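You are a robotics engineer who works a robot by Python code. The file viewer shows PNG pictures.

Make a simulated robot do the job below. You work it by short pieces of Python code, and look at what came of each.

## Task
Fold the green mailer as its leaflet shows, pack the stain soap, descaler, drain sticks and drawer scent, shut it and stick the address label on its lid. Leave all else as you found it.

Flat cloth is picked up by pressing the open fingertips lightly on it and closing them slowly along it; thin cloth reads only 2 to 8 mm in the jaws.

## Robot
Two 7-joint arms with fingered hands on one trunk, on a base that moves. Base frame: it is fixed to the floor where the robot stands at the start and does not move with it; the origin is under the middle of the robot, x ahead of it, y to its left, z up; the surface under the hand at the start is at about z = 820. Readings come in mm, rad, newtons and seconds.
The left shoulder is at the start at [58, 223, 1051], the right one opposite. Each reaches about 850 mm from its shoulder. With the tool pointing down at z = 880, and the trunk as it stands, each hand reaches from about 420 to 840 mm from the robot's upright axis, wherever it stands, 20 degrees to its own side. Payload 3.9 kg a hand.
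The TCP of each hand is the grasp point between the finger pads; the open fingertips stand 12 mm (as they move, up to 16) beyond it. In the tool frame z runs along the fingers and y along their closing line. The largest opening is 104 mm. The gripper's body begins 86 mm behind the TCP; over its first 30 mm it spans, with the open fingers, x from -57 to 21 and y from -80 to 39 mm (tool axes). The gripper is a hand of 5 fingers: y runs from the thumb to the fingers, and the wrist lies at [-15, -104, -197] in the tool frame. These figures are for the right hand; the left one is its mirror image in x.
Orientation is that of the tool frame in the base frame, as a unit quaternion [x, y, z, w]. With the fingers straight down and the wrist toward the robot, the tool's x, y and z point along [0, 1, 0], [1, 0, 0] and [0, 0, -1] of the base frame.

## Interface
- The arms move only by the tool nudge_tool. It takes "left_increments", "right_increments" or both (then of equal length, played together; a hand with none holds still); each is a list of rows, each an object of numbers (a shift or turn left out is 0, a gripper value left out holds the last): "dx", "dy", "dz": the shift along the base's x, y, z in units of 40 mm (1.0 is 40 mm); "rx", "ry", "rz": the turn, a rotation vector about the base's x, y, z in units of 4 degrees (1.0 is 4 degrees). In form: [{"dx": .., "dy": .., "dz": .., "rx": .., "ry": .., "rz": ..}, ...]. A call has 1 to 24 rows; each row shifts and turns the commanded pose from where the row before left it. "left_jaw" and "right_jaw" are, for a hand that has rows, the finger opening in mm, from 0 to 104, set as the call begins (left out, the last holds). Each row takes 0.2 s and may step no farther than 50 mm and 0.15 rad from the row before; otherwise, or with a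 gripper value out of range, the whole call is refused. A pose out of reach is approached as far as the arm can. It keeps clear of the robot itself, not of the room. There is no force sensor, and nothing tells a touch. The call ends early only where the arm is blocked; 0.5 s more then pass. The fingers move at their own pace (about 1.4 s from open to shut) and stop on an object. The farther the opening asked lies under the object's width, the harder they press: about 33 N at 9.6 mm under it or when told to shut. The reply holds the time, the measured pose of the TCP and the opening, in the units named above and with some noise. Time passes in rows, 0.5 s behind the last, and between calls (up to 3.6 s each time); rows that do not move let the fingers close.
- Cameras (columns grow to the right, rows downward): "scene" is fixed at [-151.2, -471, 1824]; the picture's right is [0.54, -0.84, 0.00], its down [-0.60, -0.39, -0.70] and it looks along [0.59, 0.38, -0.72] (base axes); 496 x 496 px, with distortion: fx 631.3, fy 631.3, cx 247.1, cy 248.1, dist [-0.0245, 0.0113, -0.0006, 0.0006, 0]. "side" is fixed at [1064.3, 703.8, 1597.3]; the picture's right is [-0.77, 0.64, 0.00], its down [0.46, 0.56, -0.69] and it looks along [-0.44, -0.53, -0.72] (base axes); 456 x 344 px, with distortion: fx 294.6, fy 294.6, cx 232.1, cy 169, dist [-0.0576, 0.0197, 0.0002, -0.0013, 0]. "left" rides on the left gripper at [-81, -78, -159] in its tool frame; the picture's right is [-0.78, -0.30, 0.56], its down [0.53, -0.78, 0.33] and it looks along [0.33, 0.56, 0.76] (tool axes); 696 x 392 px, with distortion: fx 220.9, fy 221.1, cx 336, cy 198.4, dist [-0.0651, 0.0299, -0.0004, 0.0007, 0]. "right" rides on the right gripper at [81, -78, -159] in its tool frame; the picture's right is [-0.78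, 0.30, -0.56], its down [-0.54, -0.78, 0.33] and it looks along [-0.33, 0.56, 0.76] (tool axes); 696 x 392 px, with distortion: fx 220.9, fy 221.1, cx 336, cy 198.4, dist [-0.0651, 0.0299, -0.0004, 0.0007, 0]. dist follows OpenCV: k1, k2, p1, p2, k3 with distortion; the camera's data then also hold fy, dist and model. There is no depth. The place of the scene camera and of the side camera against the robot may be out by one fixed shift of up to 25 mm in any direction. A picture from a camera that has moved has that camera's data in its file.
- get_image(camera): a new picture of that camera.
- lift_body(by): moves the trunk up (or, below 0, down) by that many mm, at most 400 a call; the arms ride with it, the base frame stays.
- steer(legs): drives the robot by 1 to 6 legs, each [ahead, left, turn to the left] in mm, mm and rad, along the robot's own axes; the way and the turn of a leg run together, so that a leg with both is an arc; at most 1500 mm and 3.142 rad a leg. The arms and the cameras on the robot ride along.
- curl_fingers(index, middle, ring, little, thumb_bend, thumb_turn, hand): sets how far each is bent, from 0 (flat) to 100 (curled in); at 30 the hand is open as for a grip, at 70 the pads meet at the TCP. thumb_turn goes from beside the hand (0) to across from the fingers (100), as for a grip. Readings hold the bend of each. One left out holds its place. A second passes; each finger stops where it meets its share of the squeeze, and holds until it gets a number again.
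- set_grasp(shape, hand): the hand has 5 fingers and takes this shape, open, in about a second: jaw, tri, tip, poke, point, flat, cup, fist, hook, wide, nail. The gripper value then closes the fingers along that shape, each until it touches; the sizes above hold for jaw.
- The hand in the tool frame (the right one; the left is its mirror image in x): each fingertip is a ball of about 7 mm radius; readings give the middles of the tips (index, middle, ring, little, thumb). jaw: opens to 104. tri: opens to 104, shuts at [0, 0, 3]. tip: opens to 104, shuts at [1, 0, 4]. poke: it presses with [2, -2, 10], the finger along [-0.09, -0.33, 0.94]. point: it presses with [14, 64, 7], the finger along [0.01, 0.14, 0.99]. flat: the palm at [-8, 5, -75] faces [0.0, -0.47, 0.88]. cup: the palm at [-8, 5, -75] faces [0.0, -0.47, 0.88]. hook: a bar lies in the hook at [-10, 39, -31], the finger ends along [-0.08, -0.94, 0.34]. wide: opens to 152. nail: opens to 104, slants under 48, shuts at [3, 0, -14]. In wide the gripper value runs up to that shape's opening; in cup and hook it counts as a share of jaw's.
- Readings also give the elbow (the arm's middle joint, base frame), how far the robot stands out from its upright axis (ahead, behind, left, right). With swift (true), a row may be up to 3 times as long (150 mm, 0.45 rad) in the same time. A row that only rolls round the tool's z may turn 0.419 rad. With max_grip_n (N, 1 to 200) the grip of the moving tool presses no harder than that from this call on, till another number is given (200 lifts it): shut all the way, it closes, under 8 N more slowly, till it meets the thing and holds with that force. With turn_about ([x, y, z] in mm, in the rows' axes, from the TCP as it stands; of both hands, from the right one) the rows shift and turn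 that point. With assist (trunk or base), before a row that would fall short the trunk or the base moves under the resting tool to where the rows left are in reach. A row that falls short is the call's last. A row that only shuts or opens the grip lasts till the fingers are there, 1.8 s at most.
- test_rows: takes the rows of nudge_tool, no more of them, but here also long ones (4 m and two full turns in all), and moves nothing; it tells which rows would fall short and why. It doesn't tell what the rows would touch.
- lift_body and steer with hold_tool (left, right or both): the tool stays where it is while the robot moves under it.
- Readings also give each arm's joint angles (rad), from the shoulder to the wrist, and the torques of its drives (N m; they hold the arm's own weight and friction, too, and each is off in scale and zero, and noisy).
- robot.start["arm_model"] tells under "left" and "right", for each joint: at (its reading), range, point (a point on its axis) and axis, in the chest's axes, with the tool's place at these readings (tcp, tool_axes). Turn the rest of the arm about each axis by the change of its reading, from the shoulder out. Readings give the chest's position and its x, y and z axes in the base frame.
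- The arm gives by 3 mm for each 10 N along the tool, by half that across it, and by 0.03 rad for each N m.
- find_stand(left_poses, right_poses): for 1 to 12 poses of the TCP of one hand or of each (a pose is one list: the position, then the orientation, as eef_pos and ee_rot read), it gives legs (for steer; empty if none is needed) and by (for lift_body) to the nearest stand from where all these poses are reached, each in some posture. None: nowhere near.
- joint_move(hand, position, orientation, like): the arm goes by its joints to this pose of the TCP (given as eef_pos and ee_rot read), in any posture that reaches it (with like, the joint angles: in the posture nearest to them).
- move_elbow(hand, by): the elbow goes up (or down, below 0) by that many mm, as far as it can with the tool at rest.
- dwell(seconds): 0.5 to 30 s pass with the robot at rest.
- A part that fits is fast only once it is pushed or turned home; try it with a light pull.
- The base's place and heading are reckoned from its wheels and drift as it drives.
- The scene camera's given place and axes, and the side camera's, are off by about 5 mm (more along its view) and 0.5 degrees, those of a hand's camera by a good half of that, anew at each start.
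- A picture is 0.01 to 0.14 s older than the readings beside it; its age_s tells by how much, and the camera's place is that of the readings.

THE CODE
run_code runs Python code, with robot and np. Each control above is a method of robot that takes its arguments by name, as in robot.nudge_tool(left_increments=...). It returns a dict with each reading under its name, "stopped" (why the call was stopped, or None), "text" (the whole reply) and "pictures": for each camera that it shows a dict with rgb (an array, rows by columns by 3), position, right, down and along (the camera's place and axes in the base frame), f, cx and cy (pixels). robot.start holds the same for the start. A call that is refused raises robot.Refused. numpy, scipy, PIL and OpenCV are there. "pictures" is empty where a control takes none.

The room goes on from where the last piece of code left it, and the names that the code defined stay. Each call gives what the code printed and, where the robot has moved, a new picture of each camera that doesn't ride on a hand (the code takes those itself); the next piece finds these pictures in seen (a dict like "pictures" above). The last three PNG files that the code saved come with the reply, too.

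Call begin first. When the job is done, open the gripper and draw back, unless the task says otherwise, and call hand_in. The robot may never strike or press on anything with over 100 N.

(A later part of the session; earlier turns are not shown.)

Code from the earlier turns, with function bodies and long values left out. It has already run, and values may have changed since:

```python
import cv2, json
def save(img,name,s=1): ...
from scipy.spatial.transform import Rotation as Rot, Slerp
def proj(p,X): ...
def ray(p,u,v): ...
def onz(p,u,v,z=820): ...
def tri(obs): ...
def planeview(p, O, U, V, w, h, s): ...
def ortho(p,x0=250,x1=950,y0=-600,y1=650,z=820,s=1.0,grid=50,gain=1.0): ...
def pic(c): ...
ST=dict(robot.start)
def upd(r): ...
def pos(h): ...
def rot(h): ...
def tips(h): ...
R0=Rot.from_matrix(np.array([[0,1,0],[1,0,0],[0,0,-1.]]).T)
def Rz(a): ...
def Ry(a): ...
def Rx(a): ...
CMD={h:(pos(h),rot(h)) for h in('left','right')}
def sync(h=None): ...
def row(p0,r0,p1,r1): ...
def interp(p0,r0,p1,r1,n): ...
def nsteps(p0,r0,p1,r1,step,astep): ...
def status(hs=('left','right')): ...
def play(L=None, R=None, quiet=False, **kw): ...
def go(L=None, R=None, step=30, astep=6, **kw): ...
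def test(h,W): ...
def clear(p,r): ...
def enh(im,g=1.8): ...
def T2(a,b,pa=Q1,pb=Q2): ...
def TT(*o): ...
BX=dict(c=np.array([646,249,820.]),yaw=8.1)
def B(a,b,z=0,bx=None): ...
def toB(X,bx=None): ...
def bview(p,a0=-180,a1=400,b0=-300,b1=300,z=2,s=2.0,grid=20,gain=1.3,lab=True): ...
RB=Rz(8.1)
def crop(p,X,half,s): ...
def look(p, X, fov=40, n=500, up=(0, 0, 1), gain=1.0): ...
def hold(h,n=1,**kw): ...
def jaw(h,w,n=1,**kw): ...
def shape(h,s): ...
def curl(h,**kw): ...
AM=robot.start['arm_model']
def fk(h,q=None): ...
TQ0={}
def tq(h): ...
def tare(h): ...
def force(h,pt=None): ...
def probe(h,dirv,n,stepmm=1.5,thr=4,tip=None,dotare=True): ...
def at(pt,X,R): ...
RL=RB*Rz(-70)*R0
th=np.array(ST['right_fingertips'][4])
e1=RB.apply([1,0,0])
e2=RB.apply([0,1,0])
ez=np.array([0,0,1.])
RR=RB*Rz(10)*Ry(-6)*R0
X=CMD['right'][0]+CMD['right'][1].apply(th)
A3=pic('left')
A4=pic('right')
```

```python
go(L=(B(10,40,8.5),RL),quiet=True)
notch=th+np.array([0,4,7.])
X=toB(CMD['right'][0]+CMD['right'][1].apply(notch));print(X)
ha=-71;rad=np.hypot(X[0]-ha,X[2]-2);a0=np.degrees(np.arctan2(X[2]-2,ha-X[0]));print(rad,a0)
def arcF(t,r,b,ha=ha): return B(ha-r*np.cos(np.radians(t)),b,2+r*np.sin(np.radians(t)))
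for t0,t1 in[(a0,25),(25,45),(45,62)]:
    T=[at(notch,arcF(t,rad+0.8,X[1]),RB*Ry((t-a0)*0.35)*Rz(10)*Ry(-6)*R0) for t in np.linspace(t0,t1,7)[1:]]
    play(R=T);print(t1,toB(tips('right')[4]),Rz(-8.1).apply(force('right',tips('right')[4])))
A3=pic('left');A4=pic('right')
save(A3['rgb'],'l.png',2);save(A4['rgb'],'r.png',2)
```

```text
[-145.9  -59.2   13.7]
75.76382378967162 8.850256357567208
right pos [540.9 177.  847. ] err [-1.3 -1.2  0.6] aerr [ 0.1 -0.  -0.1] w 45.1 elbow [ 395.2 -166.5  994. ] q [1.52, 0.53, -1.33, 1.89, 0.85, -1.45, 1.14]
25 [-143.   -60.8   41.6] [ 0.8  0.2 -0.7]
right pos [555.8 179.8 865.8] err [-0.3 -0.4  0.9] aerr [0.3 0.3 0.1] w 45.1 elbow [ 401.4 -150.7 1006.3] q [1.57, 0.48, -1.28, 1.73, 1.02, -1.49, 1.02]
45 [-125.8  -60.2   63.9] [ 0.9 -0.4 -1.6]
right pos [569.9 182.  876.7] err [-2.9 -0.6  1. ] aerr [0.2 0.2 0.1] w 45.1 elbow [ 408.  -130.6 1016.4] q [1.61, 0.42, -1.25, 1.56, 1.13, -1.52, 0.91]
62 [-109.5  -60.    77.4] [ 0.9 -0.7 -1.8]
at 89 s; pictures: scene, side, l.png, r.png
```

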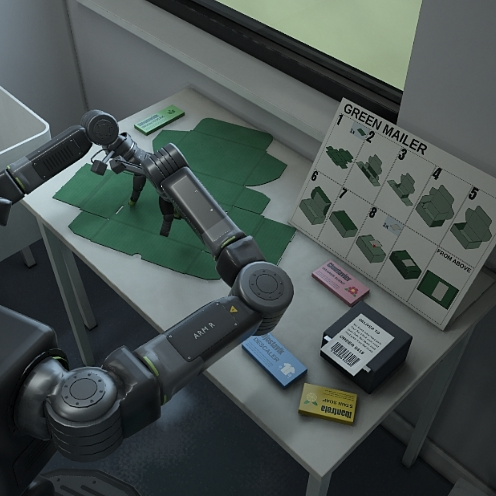

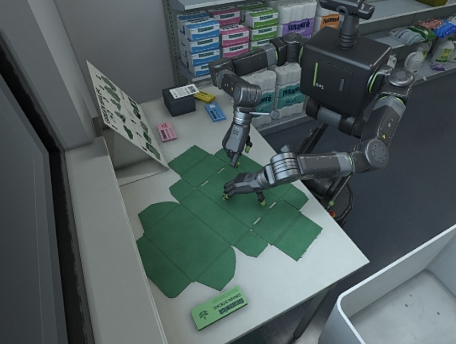

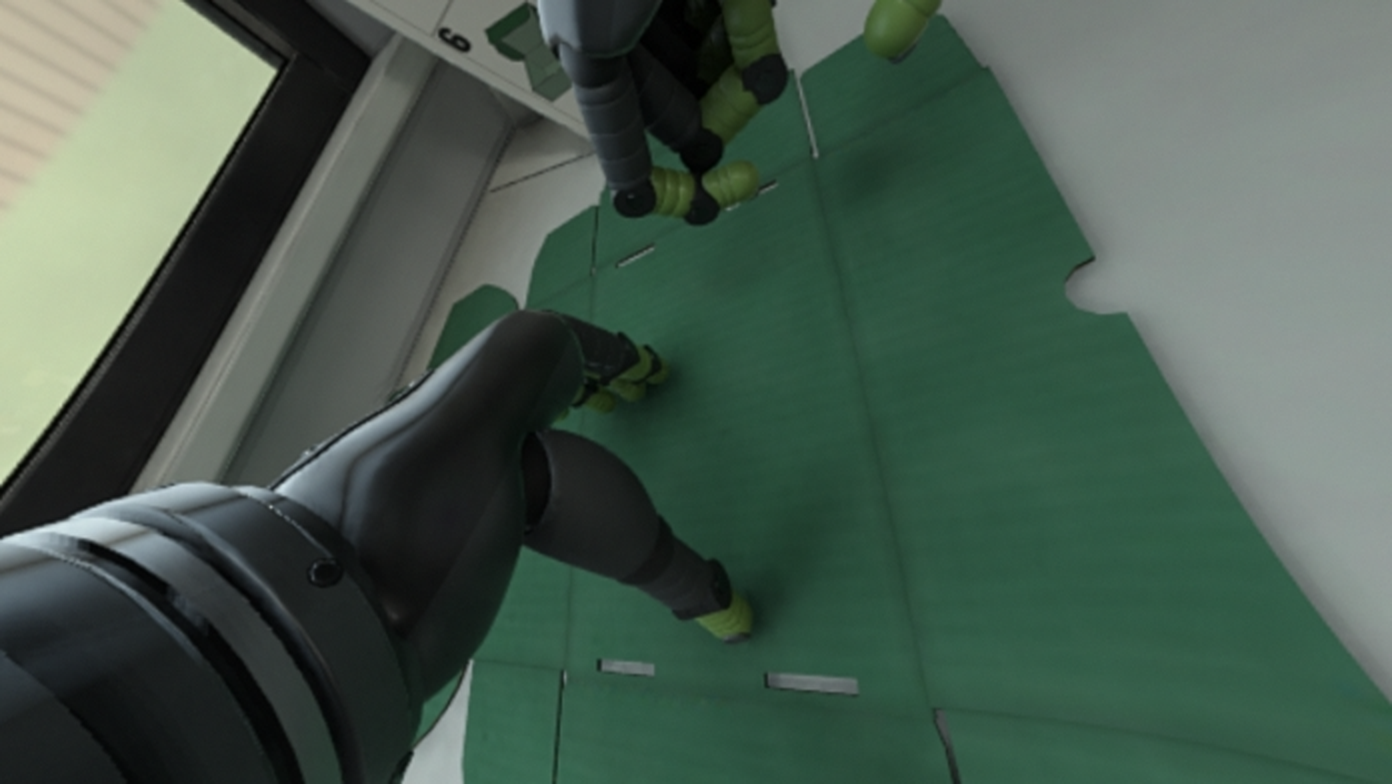

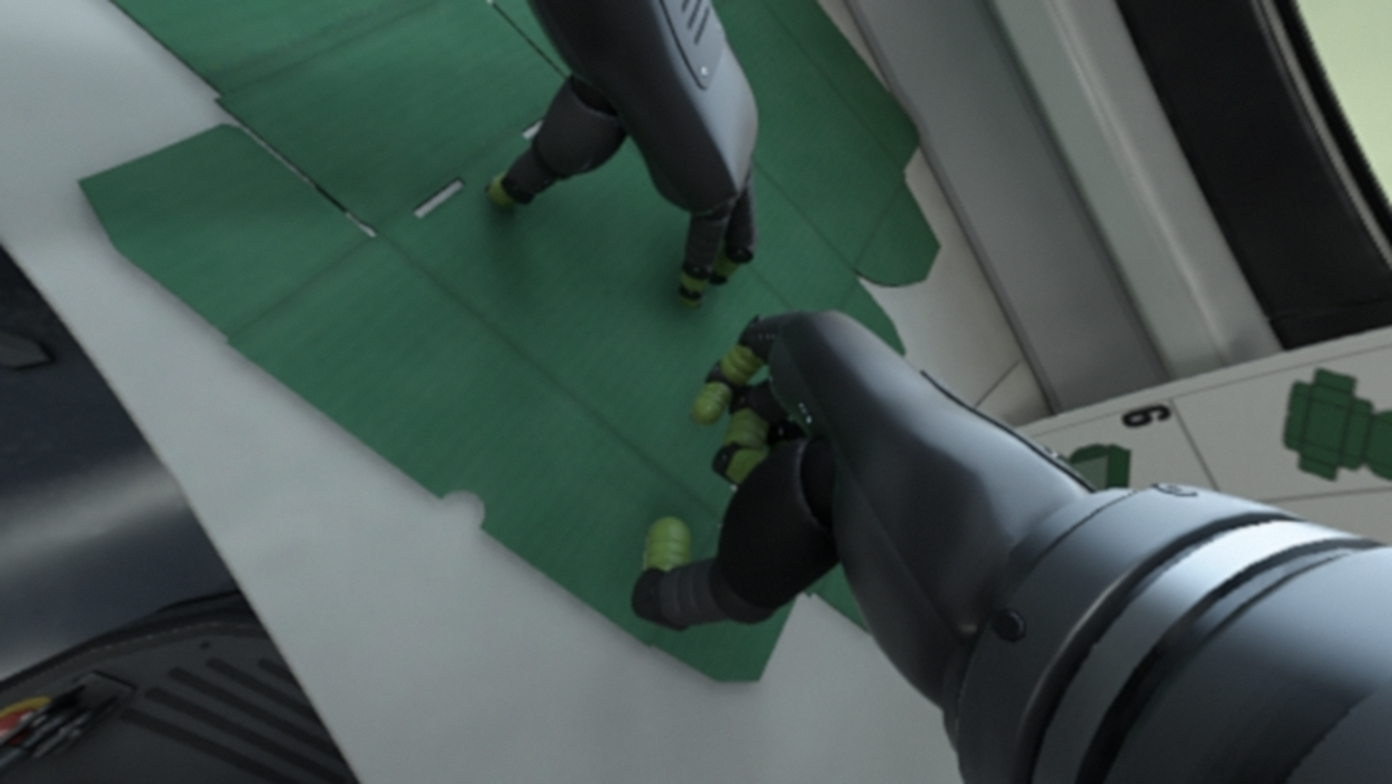

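```python
go(L=(B(0,130,130),RB*Rz(-20)*R0),R=(B(-60,-130,150),RB*Rz(10)*R0))
from scipy.optimize import least_squares
from scipy.ndimage import map_coordinates
# name:(parent,hinge point,outward dir,polygon)
PAN={'floor':(None,None,None,[(-77,-120.5),(77,-120.5),(77,120.5),(-77,120.5)]),
 'F':('floor',(-77,0),(-1,0),[(-77,-118),(-77,118),(-155,118),(-155,10),(-148,7),(-145,0),(-148,-7),(-155,-10),(-155,-118)]),
 'K':('floor',(77,0),(1,0),[(77,-118),(155.5,-118),(155.5,118),(77,118)]),
 'lid':('K',(155.5,0),(1,0),[(155.5,-110),(307,-110),(307,110),(155.5,110)]),
 'tuck':('lid',(307,0),(1,0),[(307,-105),(361,-105),(374,-100),(379,-88),(379,88),(374,100),(361,105),(307,105)])}
for s,n in((1,'L'),(-1,'R')):
    m=lambda P_:[(a,s*b) for a,b in P_]
    PAN['eF'+n]=('F',(0,s*118),(0,s),m([(-81,118),(-81,187),(-84,190),(-138,190),(-150.5,164),(-153,118)]))
    PAN['eK'+n]=('K',(0,s*118),(0,s),m([(81,118),(81,187),(84,190),(138,190),(150.5,164),(153,118)]))
    PAN['S'+n]=('floor',(0,s*120.5),(0,s),m([(-78,120.5),(78,120.5),(78,199.5),(-78,199.5)]))
    PAN['T'+n]=('S'+n,(0,s*199.5),(0,s),m([(-74,199.5),(74,199.5),(74,206),(-74,206)]))
    PAN['I'+n]=('T'+n,(0,s*206),(0,s),m([(-74,206),(74,206),(71,282.5),(-71,282.5)]))
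    PAN['D'+n]=('lid',(0,s*110),(0,s),m([(159,110),(160,122),(171,141),(194,161),(222,179),(277,179),(301,110)]))
ANG={k:0. for k in PAN if k!='floor'}
ZM=1.5
def frames(ang,bx):
    Fr={'floor':(Rz(bx['yaw'])*Ry(bx.get('pitch',0))*Rx(bx.get('roll',0)),bx['c']+[0,0,ZM])}
    def get(k):
        if k in Fr: return Fr[k]
        par,hp,o,_=PAN[k];R,t=get(par)
        ax=np.cross([o[0],o[1],0],[0,0,1]);Rk=Rot.from_rotvec(ax*np.radians(ang[k]));h=np.array([hp[0],hp[1],0.])
        Fr[k]=(R*Rk,R.apply(h-Rk.apply(h))+t);return Fr[k]
    for k in PAN: get(k)
    return Fr
def PT(k,a,b,n=0,ang=None,bx=None,**over):
    an=dict(ang or ANG);an.update(over)
    R,t=frames(an,bx or BX)[k];return R.apply([a,b,n])+t
def polys(ang=None,bx=None):
    Fr=frames(ang or ANG,bx or BX)
    return {k:Fr[k][0].apply([(a,b,0) for a,b in PAN[k][3]])+Fr[k][1] for k in PAN}
def overlay(p,s=2,ang=None,bx=None,gain=1.2,box=None):
    im=cv2.resize(enh(p['rgb'],gain),None,fx=s,fy=s,interpolation=cv2.INTER_CUBIC)
    for k,X in polys(ang,bx).items():
        for i in range(len(X)):
            seg=np.linspace(X[i],X[(i+1)%len(X)],12)
            d=seg-p['position'];ok=(d@p['along'])/np.linalg.norm(d,axis=1)>0.4
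            uv=(proj(p,seg)+0.5)*s-0.5
            for j in range(11):
                if ok[j] and ok[j+1]: cv2.line(im,tuple(np.round(uv[j]*16).astype(int).tolist()),tuple(np.round(uv[j+1]*16).astype(int).tolist()),(255,40,200),1,cv2.LINE_AA,4)
    if box: im=im[int(box[1]*s):int(box[3]*s),int(box[0]*s):int(box[2]*s)]
    return im
def green(p):
    f=p['rgb'].astype(float);return (f[...,1]-f[...,0])/(f[...,1]+f[...,0]+10)
SAM=[]
for k,(par,hp,o,pl) in PAN.items():
    pl=np.array(pl,float);c=pl.mean(0)
    for i in range(len(pl)):
        a,b=pl[i],pl[(i+1)%len(pl)];L=np.linalg.norm(b-a)
        if L<12: continue
        n=np.array([(b-a)[1],-(b-a)[0]])/L;n*=np.sign(n@((a+b)/2-c))
        for t in np.arange(5,L-4,7): SAM.append((k,a+(b-a)*t/L,(b-a)/L,n))
SK=np.array([s[0] for s in SAM]);SP=np.array([[*s[1],0] for s in SAM]);STn=np.array([[*s[2],0] for s in SAM]);SN=np.array([[*s[3],0] for s in SAM])
def samples(ang,bx,dirs=False):
    Fr=frames(ang,bx);X=np.zeros_like(SP);T=X.copy();Nn=X.copy()
    for k in PAN:
        m=SK==k
        if m.any():
            X[m]=Fr[k][0].apply(SP[m])+Fr[k][1]
            if dirs: T[m]=Fr[k][0].apply(STn[m]);Nn[m]=Fr[k][0].apply(SN[m])
    return (X,T,Nn) if dirs else X
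def matches(p,ang,bx,rng):
    X,T,Nn=samples(ang,bx,True);uv=proj(p,X);t=proj(p,X+T)-uv;n=np.stack([t[:,1],-t[:,0]],1);n/=np.linalg.norm(n,axis=1)[:,None]+1e-9
    n*=np.sign(((proj(p,X+Nn)-uv)*n).sum(1))[:,None]
    H,W=p['rgb'].shape[:2];d=X-p['position']
    ok=((d@p['along'])/np.linalg.norm(d,axis=1)>0.45)&(uv[:,0]>3)&(uv[:,0]<W-4)&(uv[:,1]>3)&(uv[:,1]<H-4)
    # only silhouette samples
    sil=np.zeros((H*2,W*2),np.uint8)
    for k,Y in polys(ang,bx).items():
        seg=np.vstack([np.linspace(Y[i],Y[(i+1)%len(Y)],8) for i in range(len(Y))]);dd=seg-p['position']
        seg=seg[(dd@p['along'])/np.linalg.norm(dd,axis=1)>0.3]
        if len(seg)>2: cv2.fillPoly(sil,[np.round(proj(p,seg)*2).astype(np.int32)],1)
    for o in(2.5,5):
        q=np.clip(np.round((uv+n*o)*2).astype(int),0,[2*W-1,2*H-1]);ok&=sil[q[:,1],q[:,0]]==0
    g=green(p);Y=p['rgb'][...,0].astype(float);s=np.arange(-rng-3,rng+3.01,.5);out=[]
    for i in np.where(ok)[0]:
        q=uv[i]+s[:,None]*n[i];pr=map_coordinates(g,[q[:,1],q[:,0]],order=1,mode='nearest')
        cand=[j for j in range(6,len(s)-6) if pr[j]>=0.15>pr[j+1] and pr[j-6:j-2].mean()>0.2 and pr[j+3:j+7].mean()<0.1]
        if not cand: continue
        j=min(cand,key=lambda j:abs(s[j]))
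        yr=map_coordinates(Y,[q[:,1],q[:,0]],order=1,mode='nearest');lo,hi=yr[j-6:j-3].mean(),yr[j+4:j+7].mean()
        off=s[j]+.5*(pr[j]-.15)/(pr[j]-pr[j+1])
        if hi>lo+25:
            mid=(lo+hi)/2;kk=[k for k in range(j-5,j+5) if yr[k]<=mid<yr[k+1]]
            if kk: k=kk[-1];off=s[k]+.5*(mid-yr[k])/(yr[k+1]-yr[k])
        out.append((i,uv[i]+off*n[i],n[i]))
    return out
def fit(ps,free=('x','y','yaw'),rngs=(12,6,3,2),commit=True,prior=0.01):
    bx=dict(BX);ang=dict(ANG)
    def app(v):
        b=dict(bx);a=dict(ang);b['c']=bx['c'].copy()
        for k,x in zip(free,v):
            if k in('x','y','z'): b['c']['xyz'.index(k)]+=x
            elif k in('yaw','pitch','roll'): b[k]=b.get(k,0)+x
            else: a[k]+=x
        return a,b
    v=np.zeros(len(free))
    for rg in rngs:
        M=[matches(p,*app(v),rg) for p in ps]
        M=[(p,np.array([m[0] for m in mm]),np.array([m[1] for m in mm]),np.array([m[2] for m in mm])) for p,mm in zip(ps,M) if mm]
        def res(v):
            X=samples(*app(v));return np.concatenate([((proj(p,X[i])-q)*n).sum(1) for p,i,q,n in M]+[v*prior])
        o=least_squares(res,v,loss='soft_l1' if rg>4 else 'cauchy',f_scale=1.0,diff_step=None,x_scale=1.0);v=o.x
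    a,b=app(v);cnt={k:int(sum((SK[i]==k).sum() for _,i,_,_ in M)) for k in free if k in PAN}
    print('fit n',[len(m[1]) for m in M],'med',round(float(np.median(np.abs(o.fun))),2),'c',b['c'],'yaw',round(b['yaw'],2),{k:(round(a[k],1),cnt[k]) for k in cnt},{k:round(b[k],1) for k in('pitch','roll') if k in b})
    if commit: BX.update(b);ANG.update(a)
    return a,b
A3=pic('left');A4=pic('right')
fit([A3,A4]);fit([A3,A4],('x','y','z','yaw','F'),commit=False)
CAL={}
def calib(p,name):
    def mk(v):
        q=dict(p);R=Rot.from_rotvec(np.radians(v[3:]));q['position']=p['position']+v[:3]
        for k in('right','down','along'): q[k]=R.apply(p[k])
        return q
    v=np.zeros(6)
    for rg in(16,10,5,3,2):
        mm=matches(mk(v),ANG,BX,rg);i=np.array([m[0] for m in mm]);q=np.array([m[1] for m in mm]);n=np.array([m[2] for m in mm]);X=samples(ANG,BX)[i]
        o=least_squares(lambda v:np.concatenate([((proj(mk(v),X)-q)*n).sum(1),v[:3]/15,v[3:]/0.3]),v,loss='soft_l1');v=o.x
    print(name,len(i),np.round(v,2).tolist(),np.median(np.abs(o.fun)));CAL[name]=v
def pic(c):
    p=robot.get_image(camera=c)['pictures'][c];return fixc(p,c)
def fixc(p,c):
    if c in CAL:
        v=CAL[c];p=dict(p);R=Rot.from_rotvec(np.radians(v[3:]));p['position']=p['position']+v[:3]
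        for k in('right','down','along'): p[k]=R.apply(p[k])
    return p
calib(pic('scene'),'scene');calib(pic('side'),'side')
save(np.hstack([overlay(pic('scene'),2.5,box=(30,80,330,320)),overlay(pic('side'),3,box=(120,110,340,310))]),'o.png');save(overlay(A4),'r.png')
```

```text
left pos [627.1 377.9 949.2] err [-0.6  0.2 -0.8] aerr [ 0.1  0.2 -0. ] w 99.8 elbow [ 300.3  559.9 1010.2] q [1.55, 0.48, -0.93, 1.39, 1.02, -1.48, 0.38]
right pos [605.2 111.4 970.4] err [ 0.3 -0.4  0.4] aerr [ 0.1 -0.1 -0.1] w 45.1 elbow [ 387.6 -189.8 1056.7] q [1.72, 0.61, -1.18, 1.67, 1.11, -1.52, 0.81]
fit n [155, 177] med 0.66 c [657.  251.6 820. ] yaw 8.63 {} {}
fit n [177, 174] med 0.57 c [655.8 250.9 822.9] yaw 8.66 {'F': (np.float64(8.6), 48)} {}
scene 224 [1.08, 5.91, -17.26, -0.52, -0.11, 0.1] 0.16834443943285937
side 236 [2.54, 2.53, -4.09, 0.76, 0.04, 0.04] 0.15608502167961014
at 92 s; pictures: scene, side, o.png, r.png
```

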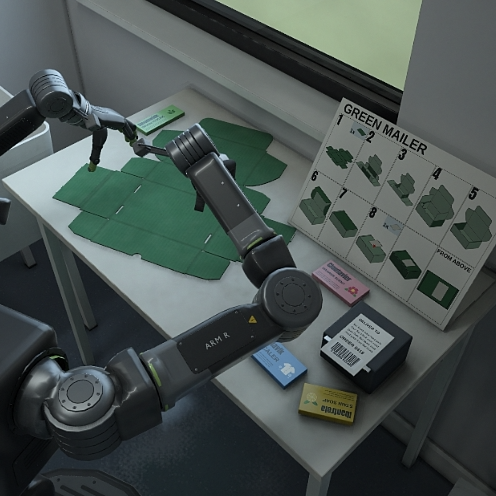

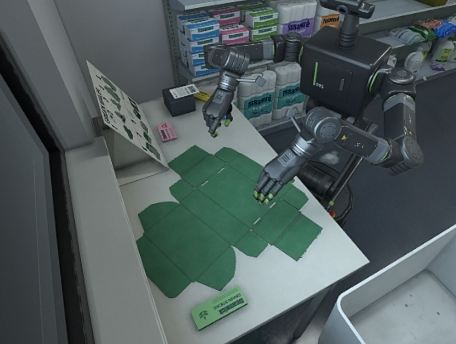

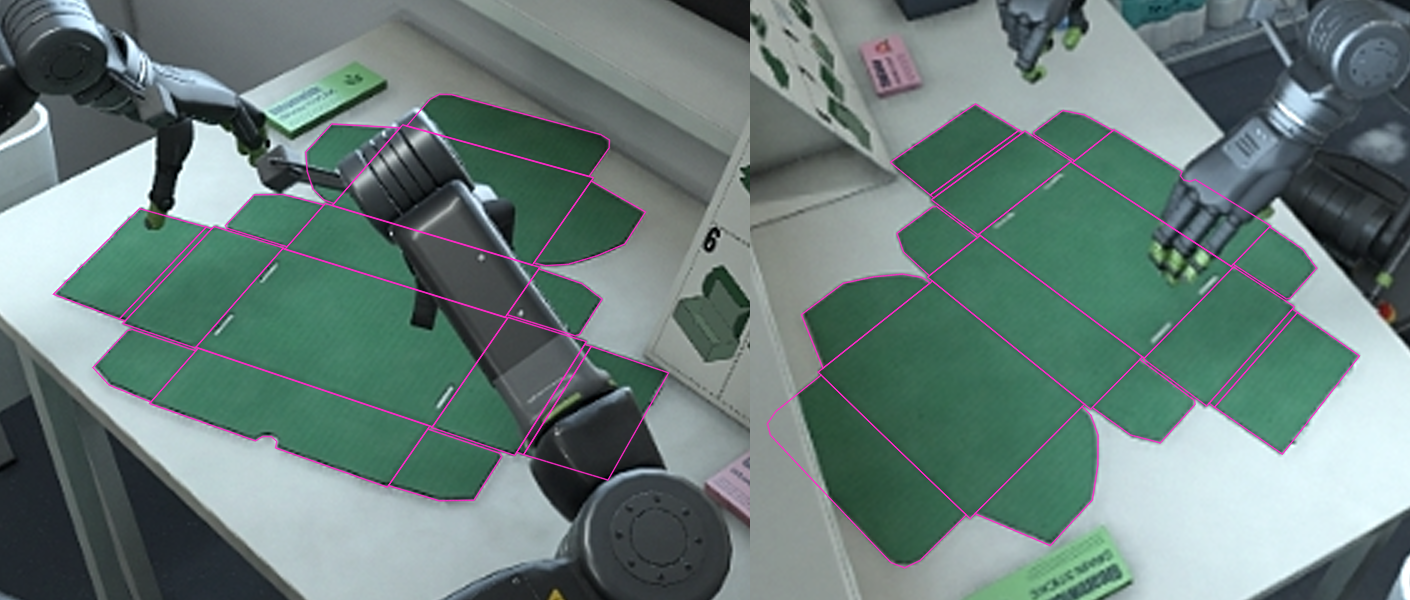

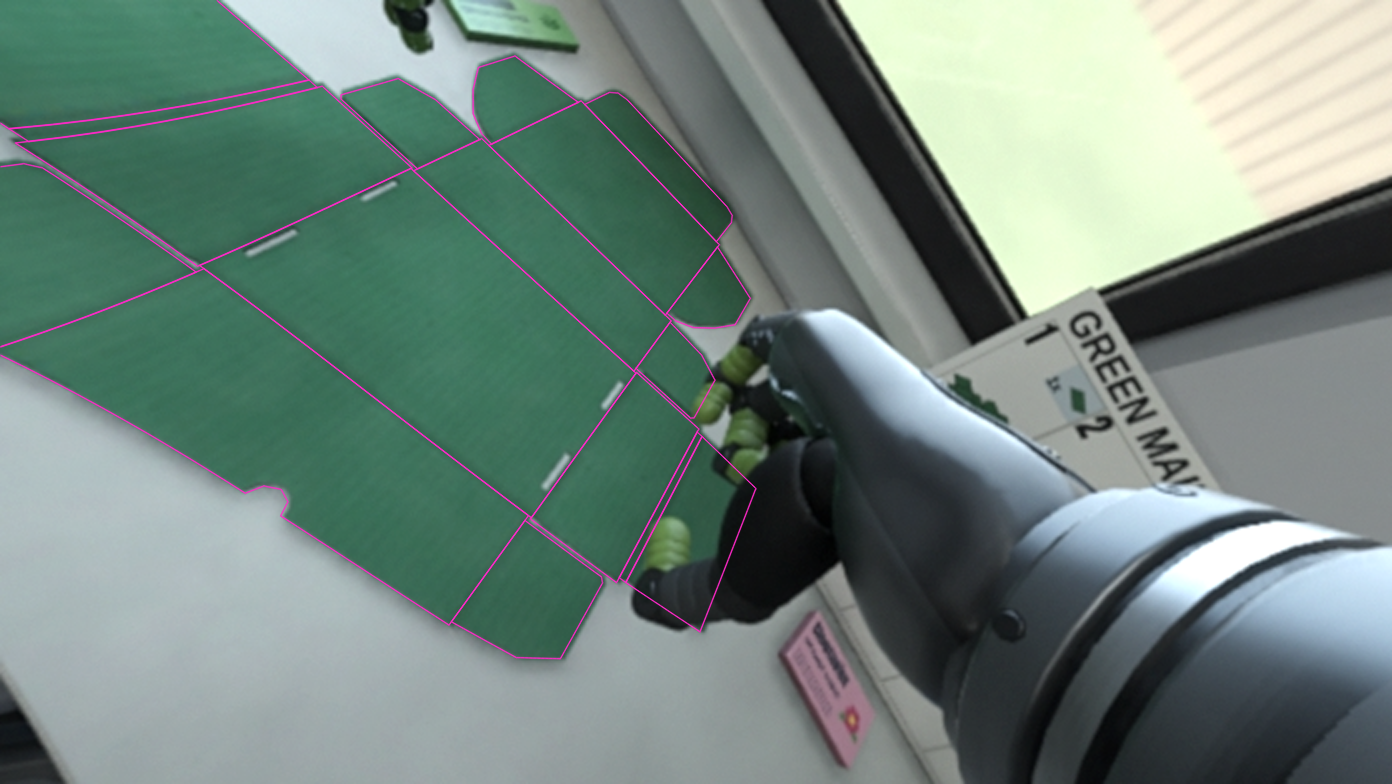

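```python
BX['c']=np.array([656,251,820.]);BX['yaw']=8.6
def setRB():
    global RB,e1,e2
    RB=Rz(BX['yaw']);e1=RB.apply([1,0,0]);e2=RB.apply([0,1,0])
setRB()
shape('left','point');shape('right','point')
def tipT(h,i=0): return np.array(ST[h+'_fingertips'][i])
iL,iR=tipT('left'),tipT('right');print(iL,iR)
RL=RB*Rz(-5)*Ry(-10)*R0;RR=RB*Rz(5)*Ry(-10)*R0
print(test('left',[at(iL,B(176,172,60),RL),at(iL,B(176,172,8),RL)])['text'])
print(test('right',[at(iR,B(176,-172,60),RR),at(iR,B(176,-172,8),RR)])['text'])
go(L=at(iL,B(176,172,60),RL),R=at(iR,B(176,-172,60),RR))
go(L=at(iL,B(176,172,14),RL),R=at(iR,B(176,-172,14),RR),step=15)
probe('left',-ez,7,1.3,1.8,tip=0);probe('right',-ez,7,1.3,1.8,tip=0)
def both(X=None,fov=35,n=600,i=0,gain=1.4):
    global A3,A4
    A3=pic('left');A4=pic('right')
    return np.hstack([look(A3,tips('left')[i] if X is None else X,fov,n,gain=gain),look(A4,tips('right')[i] if X is None else X,fov,n,gain=gain)])
save(both(),'h.png')
```

```text
[-14.2  62.8  -0.2] [13.8 67.  -1.9]
every row is in reach
left fingertips at the last pose, as now bent (base frame): [[804.0, 448.0, 827.0], [723.0, 467.0, 871.0], [719.0, 481.0, 876.0], [719.0, 493.0, 880.0], [768.0, 441.0, 848.0]]
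every row is in reach
right fingertips at the last pose, as now bent (base frame): [[855.0, 107.0, 829.0], [781.0, 64.0, 869.0], [781.0, 49.0, 870.0], [783.0, 37.0, 874.0], [818.0, 102.0, 848.0]]
left pos [742.3 457.7 869.1] err [0.6 0.  0.2] aerr [-0.3  0.3  0.1] w 96.0 elbow [311.  532.4 983.8] q [1.48, 0.38, -0.97, 0.93, 0.78, -1.04, 0.39]
right pos [793.   78.5 867.8] err [-2.2  0.1  1.3] aerr [0.2 0.2 0. ] w 0.0 elbow [ 403.7 -131.7 1006.6] q [1.57, 0.41, -1.21, 0.94, 0.94, -0.96, 0.47]
left pos [741.8 457.1 821. ] err [ 0.1 -0.6 -1.9] aerr [ 0.1  0.2 -0.2] w 96.0 elbow [308.8 524.4 961.6] q [1.41, 0.38, -0.98, 0.92, 0.74, -0.96, 0.4]
right pos [793.4  77.2 820.6] err [-1.8 -1.2  0.1] aerr [0.2 0.2 0. ] w 0.0 elbow [ 402.1 -124.   985.2] q [1.5, 0.4, -1.21, 0.92, 0.9, -0.88, 0.48]
cmd [115.7 191.5   1.6] err [ 0.1  1.2 -1.1] tip [176.2 173.   11.4] F [-0.4 -0.3  0.5]
cmd [115.7 191.5   0.3] err [-0.4  1.2 -2.1] tip [175.7 173.1   9.1] F [-0.3 -0.2  0.4]
cmd [115.7 191.5  -1. ] err [-0.4  1.2 -0.8] tip [175.7 173.1   9.1] F [-0.7  0.2  1. ]
cmd [115.7 191.5  -2.3] err [ 2.  -0.2 -0.5] tip [177.9 171.3   8.1] F [-0.6  0.   0.7]
cmd [115.7 191.5  -3.6] err [-0.  -0.4 -0.7] tip [175.9 171.4   6.6] F [-0.7 -0.1  0.6]
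cmd [115.7 191.5  -4.9] err [ 0.4  0.1 -1.4] tip [176.4 171.9   4.7] F [-0.7  0.3  1.5]
cmd [115.7 191.5  -6.2] err [ 0.4  0.3 -0.6] tip [176.3 171.9   4.3] F [-0.2 -0.2  1.8]
cmd [ 111.8 -191.5   -0.8] err [-1.1 -0.4  1. ] tip [ 171.2 -173.3   10.8] F [ 1.8  0.5 -1.1]
cmd [ 111.8 -191.5   -2.1] err [-0.8 -1.2  0.8] tip [ 171.4 -174.1    9.3] F [-1.   0.3 -0.2]
cmd [ 111.8 -191.5   -3.4] err [-0.1 -1.6  0.7] tip [ 172.  -174.6    7.9] F [-1.2  0.2  0.1]
cmd [ 111.8 -191.5   -4.7] err [-0.8 -0.5  0.7] tip [ 171.5 -173.4    6.5] F [-0.8 -0.   0. ]
cmd [ 111.8 -191.5   -6. ] err [-0.6 -1.3  1. ] tip [ 171.5 -174.2    5.6] F [-0.1  0.5  0.5]
cmd [ 111.8 -191.5   -7.3] err [-0.4  0.9  0.8] tip [ 172.  -172.     4.2] F [-1.1 -0.1  1.6]
cmd [ 111.8 -191.5   -8.6] err [-0.2  0.7  1.9] tip [ 172.2 -172.3    4.2] F [-1.1  0.1  2.6]
at 106 s; pictures: scene, side, h.png
```

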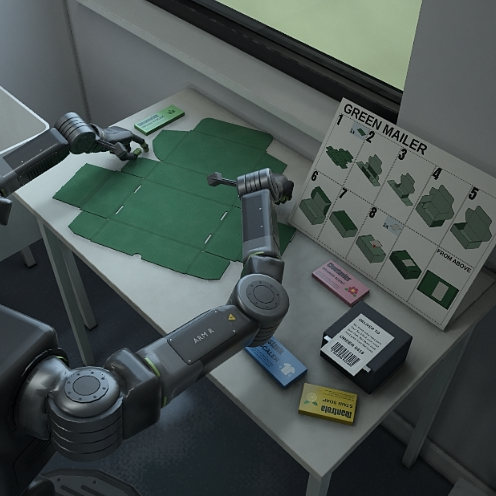

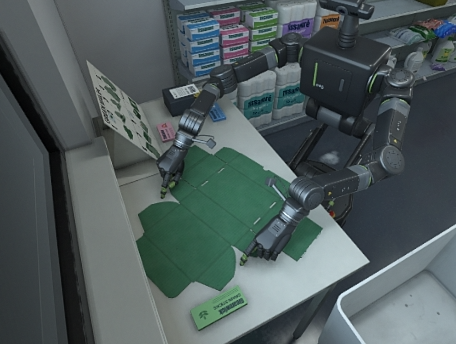

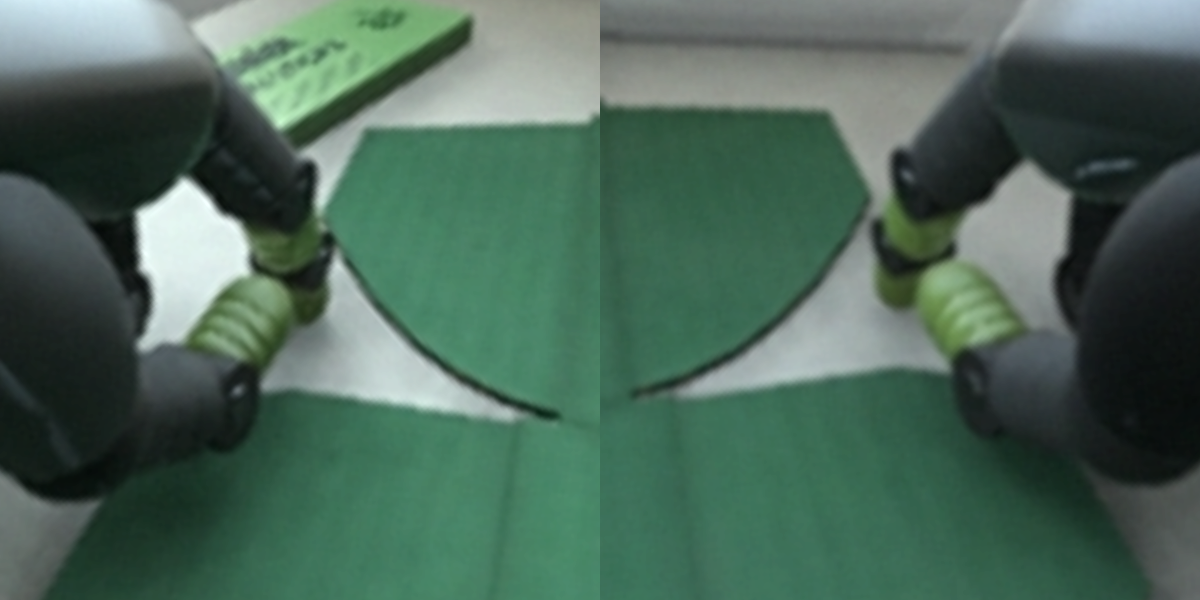

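```python
def rel(h,d,R=None): return (CMD[h][0]+np.asarray(d,float),R)
go(L=rel('left',-e1*12-e2*10+ez*0.5),R=rel('right',-e1*8+e2*10+ez*0.7),step=5,quiet=True)
go(L=rel('left',-e1*92),R=rel('right',-e1*92),step=8)
print(toB(tips('left')[0]),toB(tips('right')[0]),force('left'),force('right'))
go(L=rel('left',e1*4+ez*30),R=rel('right',e1*4+ez*30),step=10,quiet=True)
go(L=rel('left',-e1*90+ez*110),R=rel('right',-e1*90+ez*110),quiet=True)
BX['c']=B(-85,0,0)
def snap(cs=('scene','side','left','right')):
    global PS
    PS={c:pic(c) for c in cs};return list(PS.values())
fit(snap());setRB()
def showfix(ov=True,bs=(20,60,340,330),bd=(110,80,370,325),name='o.png'):
    f=(lambda p,s,box:overlay(p,s,box=box)) if ov else (lambda p,s,box:cv2.resize(enh(p['rgb'],1.2),None,fx=s,fy=s,interpolation=cv2.INTER_CUBIC)[int(box[1]*s):int(box[3]*s),int(box[0]*s):int(box[2]*s)])
    a=f(PS['scene'],2.5,bs);b=f(PS['side'],2.75,bd);h=min(len(a),len(b));save(np.hstack([a[:h],b[:h]]),name)
showfix()
```

```text
left pos [640.3 432.4 814. ] err [-0.1  0.2 -0.3] aerr [-0.1 -0.1 -0.2] w 0.3 elbow [247.9 589.9 927.9] q [1.23, 0.62, -0.98, 1.54, 0.63, -1.17, 0.71]
right pos [693.5  74.6 813.4] err [-1.3  1.3  1.3] aerr [ 0.5  0.  -0. ] w 0.2 elbow [ 367.5 -209.9  966.9] q [1.41, 0.66, -1.26, 1.52, 0.73, -1.05, 0.85]
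[ 72.4 162.3   5.4] [  72.1 -161.2    5.1] [ 1.9 -1.5  2.9] [2.8 2.6 1.3]
fit n [214, 239, 152, 174] med 0.31 c [575.8 239.2 820. ] yaw 8.66 {} {}
at 113 s; pictures: scene, side, o.png
```

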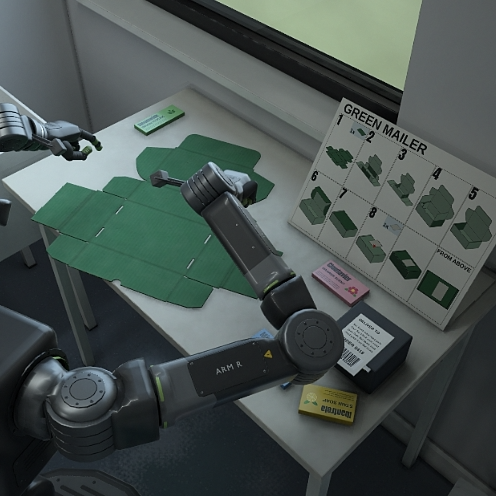

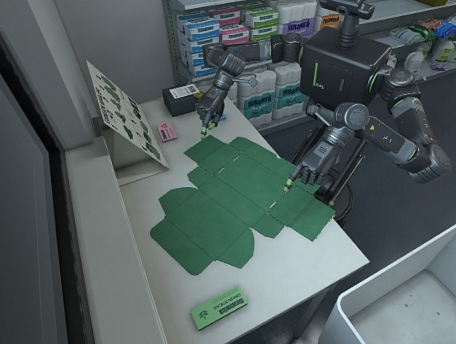

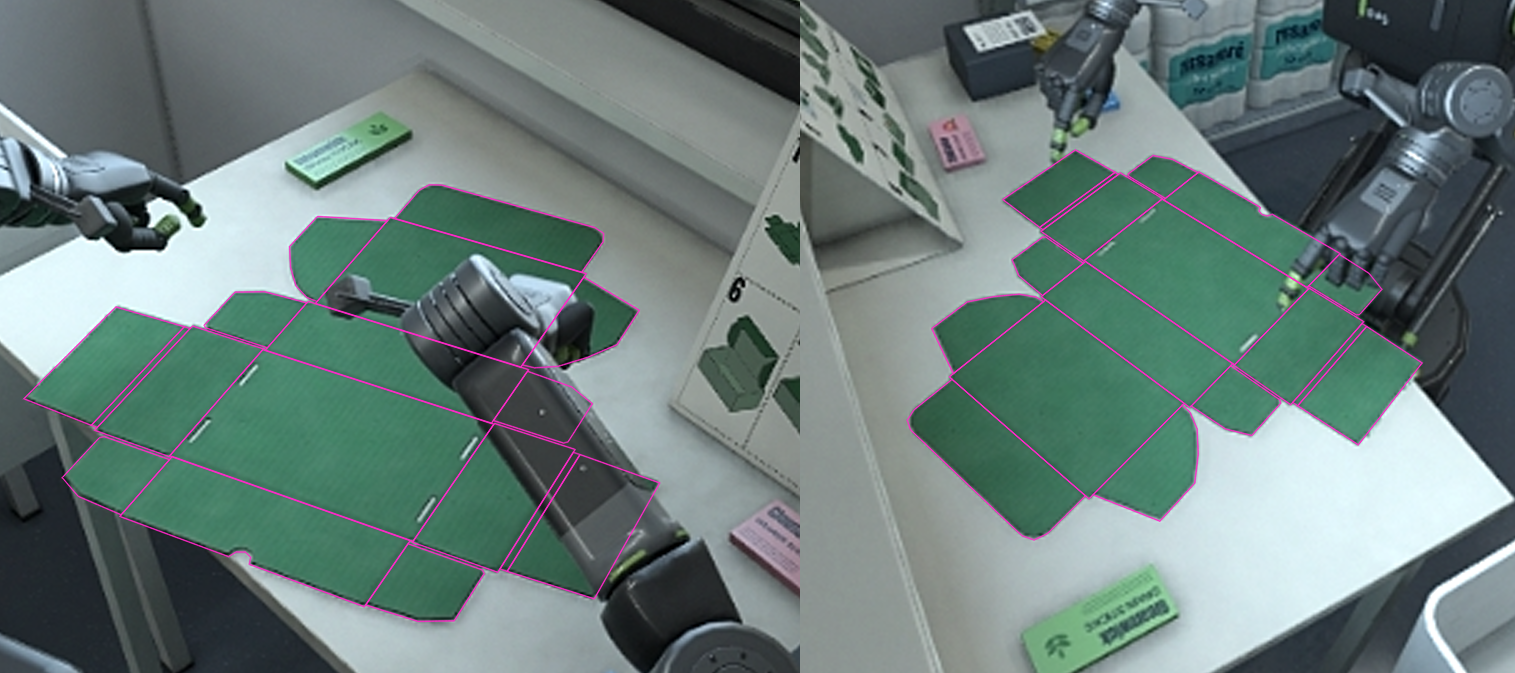

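```python
shape('right','jaw');shape('left','nail');jaw('left',46);r=curl('left',index=12);print(r['left_bend'],r['left_fingertips'])
tL=tipT('left',4)
RL=RB*Rz(-25)*Ry(-25)*R0;RR=RB*Rz(75)*R0
print(test('left',[at(tL,B(-180,100,70),RL),at(tL,B(-180,100,-12),RL),at(tL,B(-142,100,-12),RL),at(tL,B(-85,100,60),RL)])['text'])
print(test('right',[(B(15,-35,70),RR),(B(15,-35,12),RR)])['text'])
go(L=at(tL,B(-180,100,70),RL),R=(B(15,-35,70),RR))
go(L=at(tL,B(-180,100,20),RL),R=(B(15,-35,17),RR),step=20)
probe('right',-ez,9,1.5,12)
print(toB(tips('left')))
```

```text
[37.0, 93.0, 95.0, 96.0, 40.0, 100.0] [[-7.1, 54.1, -4.6], [9.3, -4.6, -47.2], [23.7, -7.1, -55.9], [36.6, -8.2, -62.5], [-0.9, -30.8, -15.0]]
left hand would fall short: row 1 (row 1: joint 4 at its end (1 is at the shoulder); short by 13.0 mm and 0.035 rad; another posture of the arm reaches the last pose; with assist the robot looks for a place from which the rows are in reach)
left fingertips at the last pose, as now bent (base frame): [[553.0, 297.0, 906.0], [490.0, 332.0, 920.0], [488.0, 348.0, 925.0], [488.0, 361.0, 931.0], [477.0, 326.0, 879.0]]
every row is in reach
right fingertips at the last pose, as now bent (base frame): [[596.0, 266.0, 831.0], [613.0, 264.0, 830.0], [629.0, 262.0, 833.0], [644.0, 259.0, 852.0], [589.0, 147.0, 832.0]]
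left pos [427.8 311.1 893.6] err [11.8  8.9  4.2] aerr [0.2 1.8 1.7] w 99.1 elbow [178.8 644.  925.8] q [1.11, 0.85, -0.96, 2.51, 0.5, -1.39, 1.01]
right pos [593.1 207.6 890.3] err [-2.8  0.7  0.3] aerr [0.  0.3 0. ] w 98.2 elbow [ 406.8 -125.5 1009.6] q [1.58, 0.39, -1.15, 1.26, 1.63, -1.29, -0.52]
left pos [426.6 310.1 841.8] err [10.6  7.9  2.4] aerr [0.2 1.8 1.5] w 99.1 elbow [160.  642.9 896.9] q [0.96, 0.87, -1.03, 2.48, 0.3, -1.28, 1.02]
right pos [594.  206.3 838. ] err [-1.9 -0.6  1. ] aerr [ 0.   0.3 -0.1] w 98.2 elbow [ 402.6 -125.3  980.3] q [1.48, 0.39, -1.17, 1.25, 1.58, -1.23, -0.56]
cmd [ 15.  -35.   15.5] err [-1.1  0.7  0.1] tip [39.8 19.7 11.5] F [ 0.2  0.1 -0.6]
cmd [ 15. -35.  14.] err [-2.2  0.9  1.2] tip [38.8 20.1 11.1] F [-0.4  0.3 -0.8]
cmd [ 15.  -35.   12.5] err [ 0.2 -0.3  0.4] tip [41.  18.6  8.9] F [-0.3  0.   0.7]
cmd [ 15. -35.  11.] err [-0.4 -0.2  2.1] tip [40.5 18.7  9.5] F [0.6 0.3 2.5]
cmd [ 15.  -35.    9.5] err [-0.3  0.   3.8] tip [40.7 18.9  9.8] F [0.3 0.1 5.2]
cmd [ 15. -35.   8.] err [-0.2  0.1  5.1] tip [40.8 19.  10. ] F [0.4 0.2 7. ]
cmd [ 15.  -35.    6.5] err [-0.5  0.9  5.8] tip [39.8 18.9 11.7] F [-0.2 -0.3  9.9]
cmd [ 15. -35.   5.] err [-1.5 -0.2  8.4] tip [39.1 19.5 11.1] F [-0.2 -0.4 13. ]
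[[ -74.1   55.3   65.6]
 [-153.4  110.6   63.4]
 [-152.9  126.1   70.4]
 [-151.1  139.4   75.9]
 [-168.   105.6   23.5]]
at 126 s; pictures: scene, side
```

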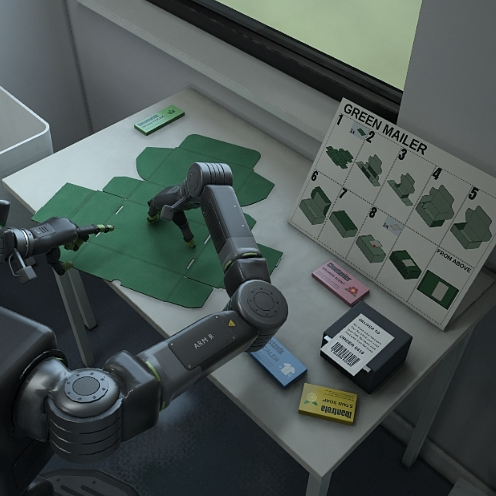

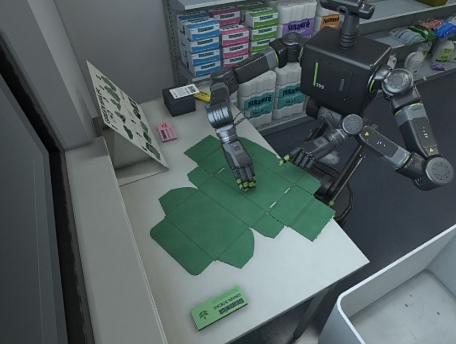

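```python
_upd=upd
def upd(r):
    _upd(r)
    extra=[l for l in r['text'].split('\n') if l and l.split(':')[0] not in r]
    if extra: print('NOTE:',extra)
    return r
sync('left')
go(L=at(tL,B(-170,104,-12),RL),step=8)
print(toB(tips('left')[[0,4]]))
go(L=at(tL,B(-142,100,-12),RL),step=8)
print(toB(tips('left')[[0,4]]));tare('left')
go(L=at(tL,B(-142,100,5),RL),step=4)
print(toB(tips('left')[[0,4]]),Rz(-8.6).apply(force('left',tips('left')[4])))
save(both(tips('left')[4],50),'h.png')
```

```text
left pos [425.5 309.4 810.4] err [0.3 1.7 3. ] aerr [-0.  -0.2  0.2] w 99.1 elbow [138.1 647.6 889.6] q [0.86, 0.9, -1.09, 2.44, 0.14, -1.14, 1.04]
[[ -78.3   53.6   36.5]
 [-169.5  105.6   -9.1]]
left pos [453.3 310.2 808.5] err [-0.2  2.3  1.1] aerr [-0.1 -0.2  0.3] w 99.5 elbow [150.8 640.8 886.9] q [0.9, 0.86, -1.08, 2.35, 0.2, -1.1, 1.0]
[[ -50.7   50.3   34.7]
 [-141.9  102.1  -11.1]]
left pos [454.7 310.1 823.3] err [ 1.2  2.2 -1.1] aerr [-0.1 -0.2  0.2] w 99.7 elbow [157.1 637.1 893.1] q [0.93, 0.86, -1.06, 2.36, 0.24, -1.13, 1.0]
[[ -49.4   49.9   49.5]
 [-140.5  101.9    3.7]] [ 1.8 -0.4 -2.9]
at 132 s; pictures: scene, side, h.png
```

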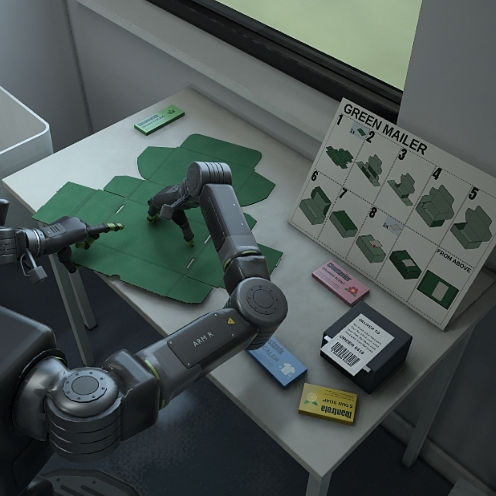

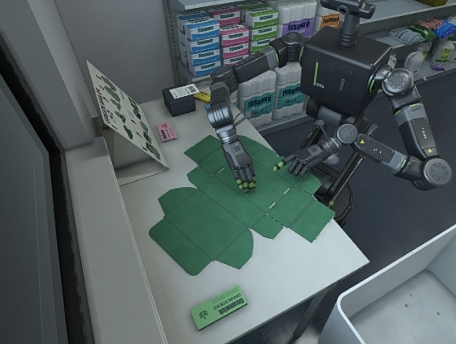

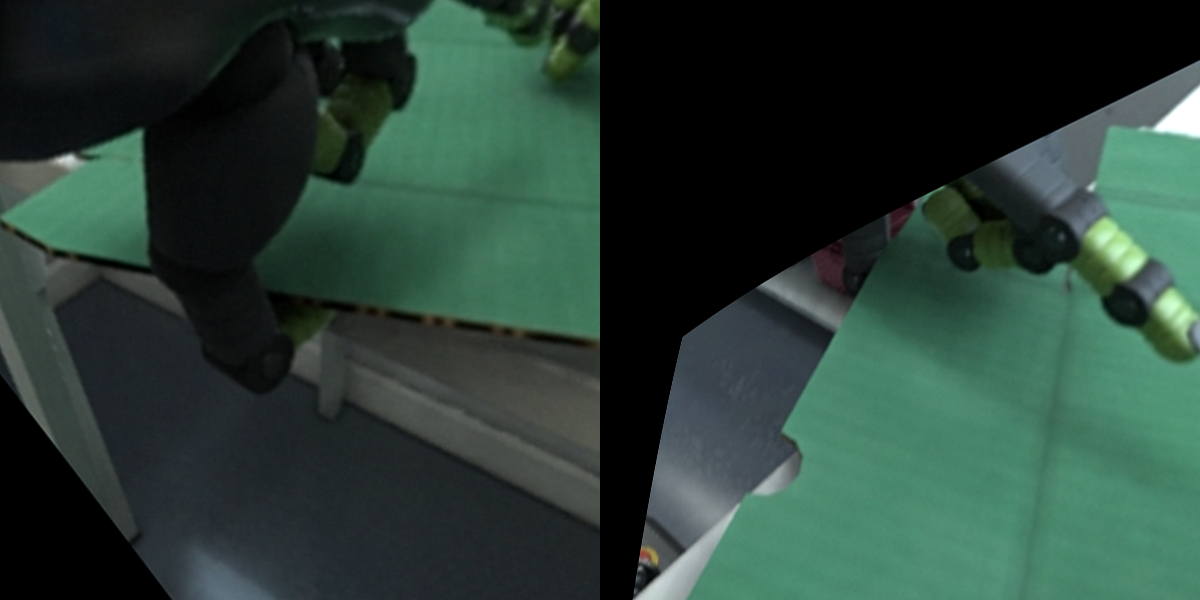

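```python
def wallpt(t,r,off,ha=-77,sg=-1):
    t=np.radians(t);return ha+sg*(r*np.cos(t)+off*np.sin(t)),1.5+r*np.sin(t)-off*np.cos(t)
def arcL(t0,t1,n,r=62,b=100):
    T=[]
    for t in np.linspace(t0,t1,n+1)[1:]:
        a,z=wallpt(t,r,9);T.append(at(tL,B(a,b,z),RL))
    return T
for t0,t1 in[(10,45),(45,90)]:
    play(L=arcL(t0,t1,8));print(t1,toB(tips('left')[4]),Rz(-8.6).apply(force('left',tips('left')[4])),force('right'))
ANG['F']=88;snap();showfix();save(overlay(PS['right']),'r.png');save(overlay(PS['left']),'l.png')
```

```text
left pos [468.1 311.8 858.6] err [-0.   1.7  0.2] aerr [-0.3 -0.4  0.1] w 101.0 elbow [174.  639.1 911.4] q [1.03, 0.84, -1.01, 2.35, 0.38, -1.17, 0.95]
45 [-128.   100.5   37.1] [-2.   0.9 -3.2] [ 3.7  3.3 14. ]
left pos [509.9 317.9 883.3] err [1.  1.5 0.4] aerr [-0.2 -0.3 -0. ] w 101.1 elbow [199.  634.5 926.3] q [1.14, 0.8, -1.0, 2.22, 0.5, -1.14, 0.88]
90 [-85.9 101.4  62.1] [-2.1 -0.1 -2.9] [ 4.9  2.7 11.7]
at 139 s; pictures: scene, side, o.png, r.png, l.png
```

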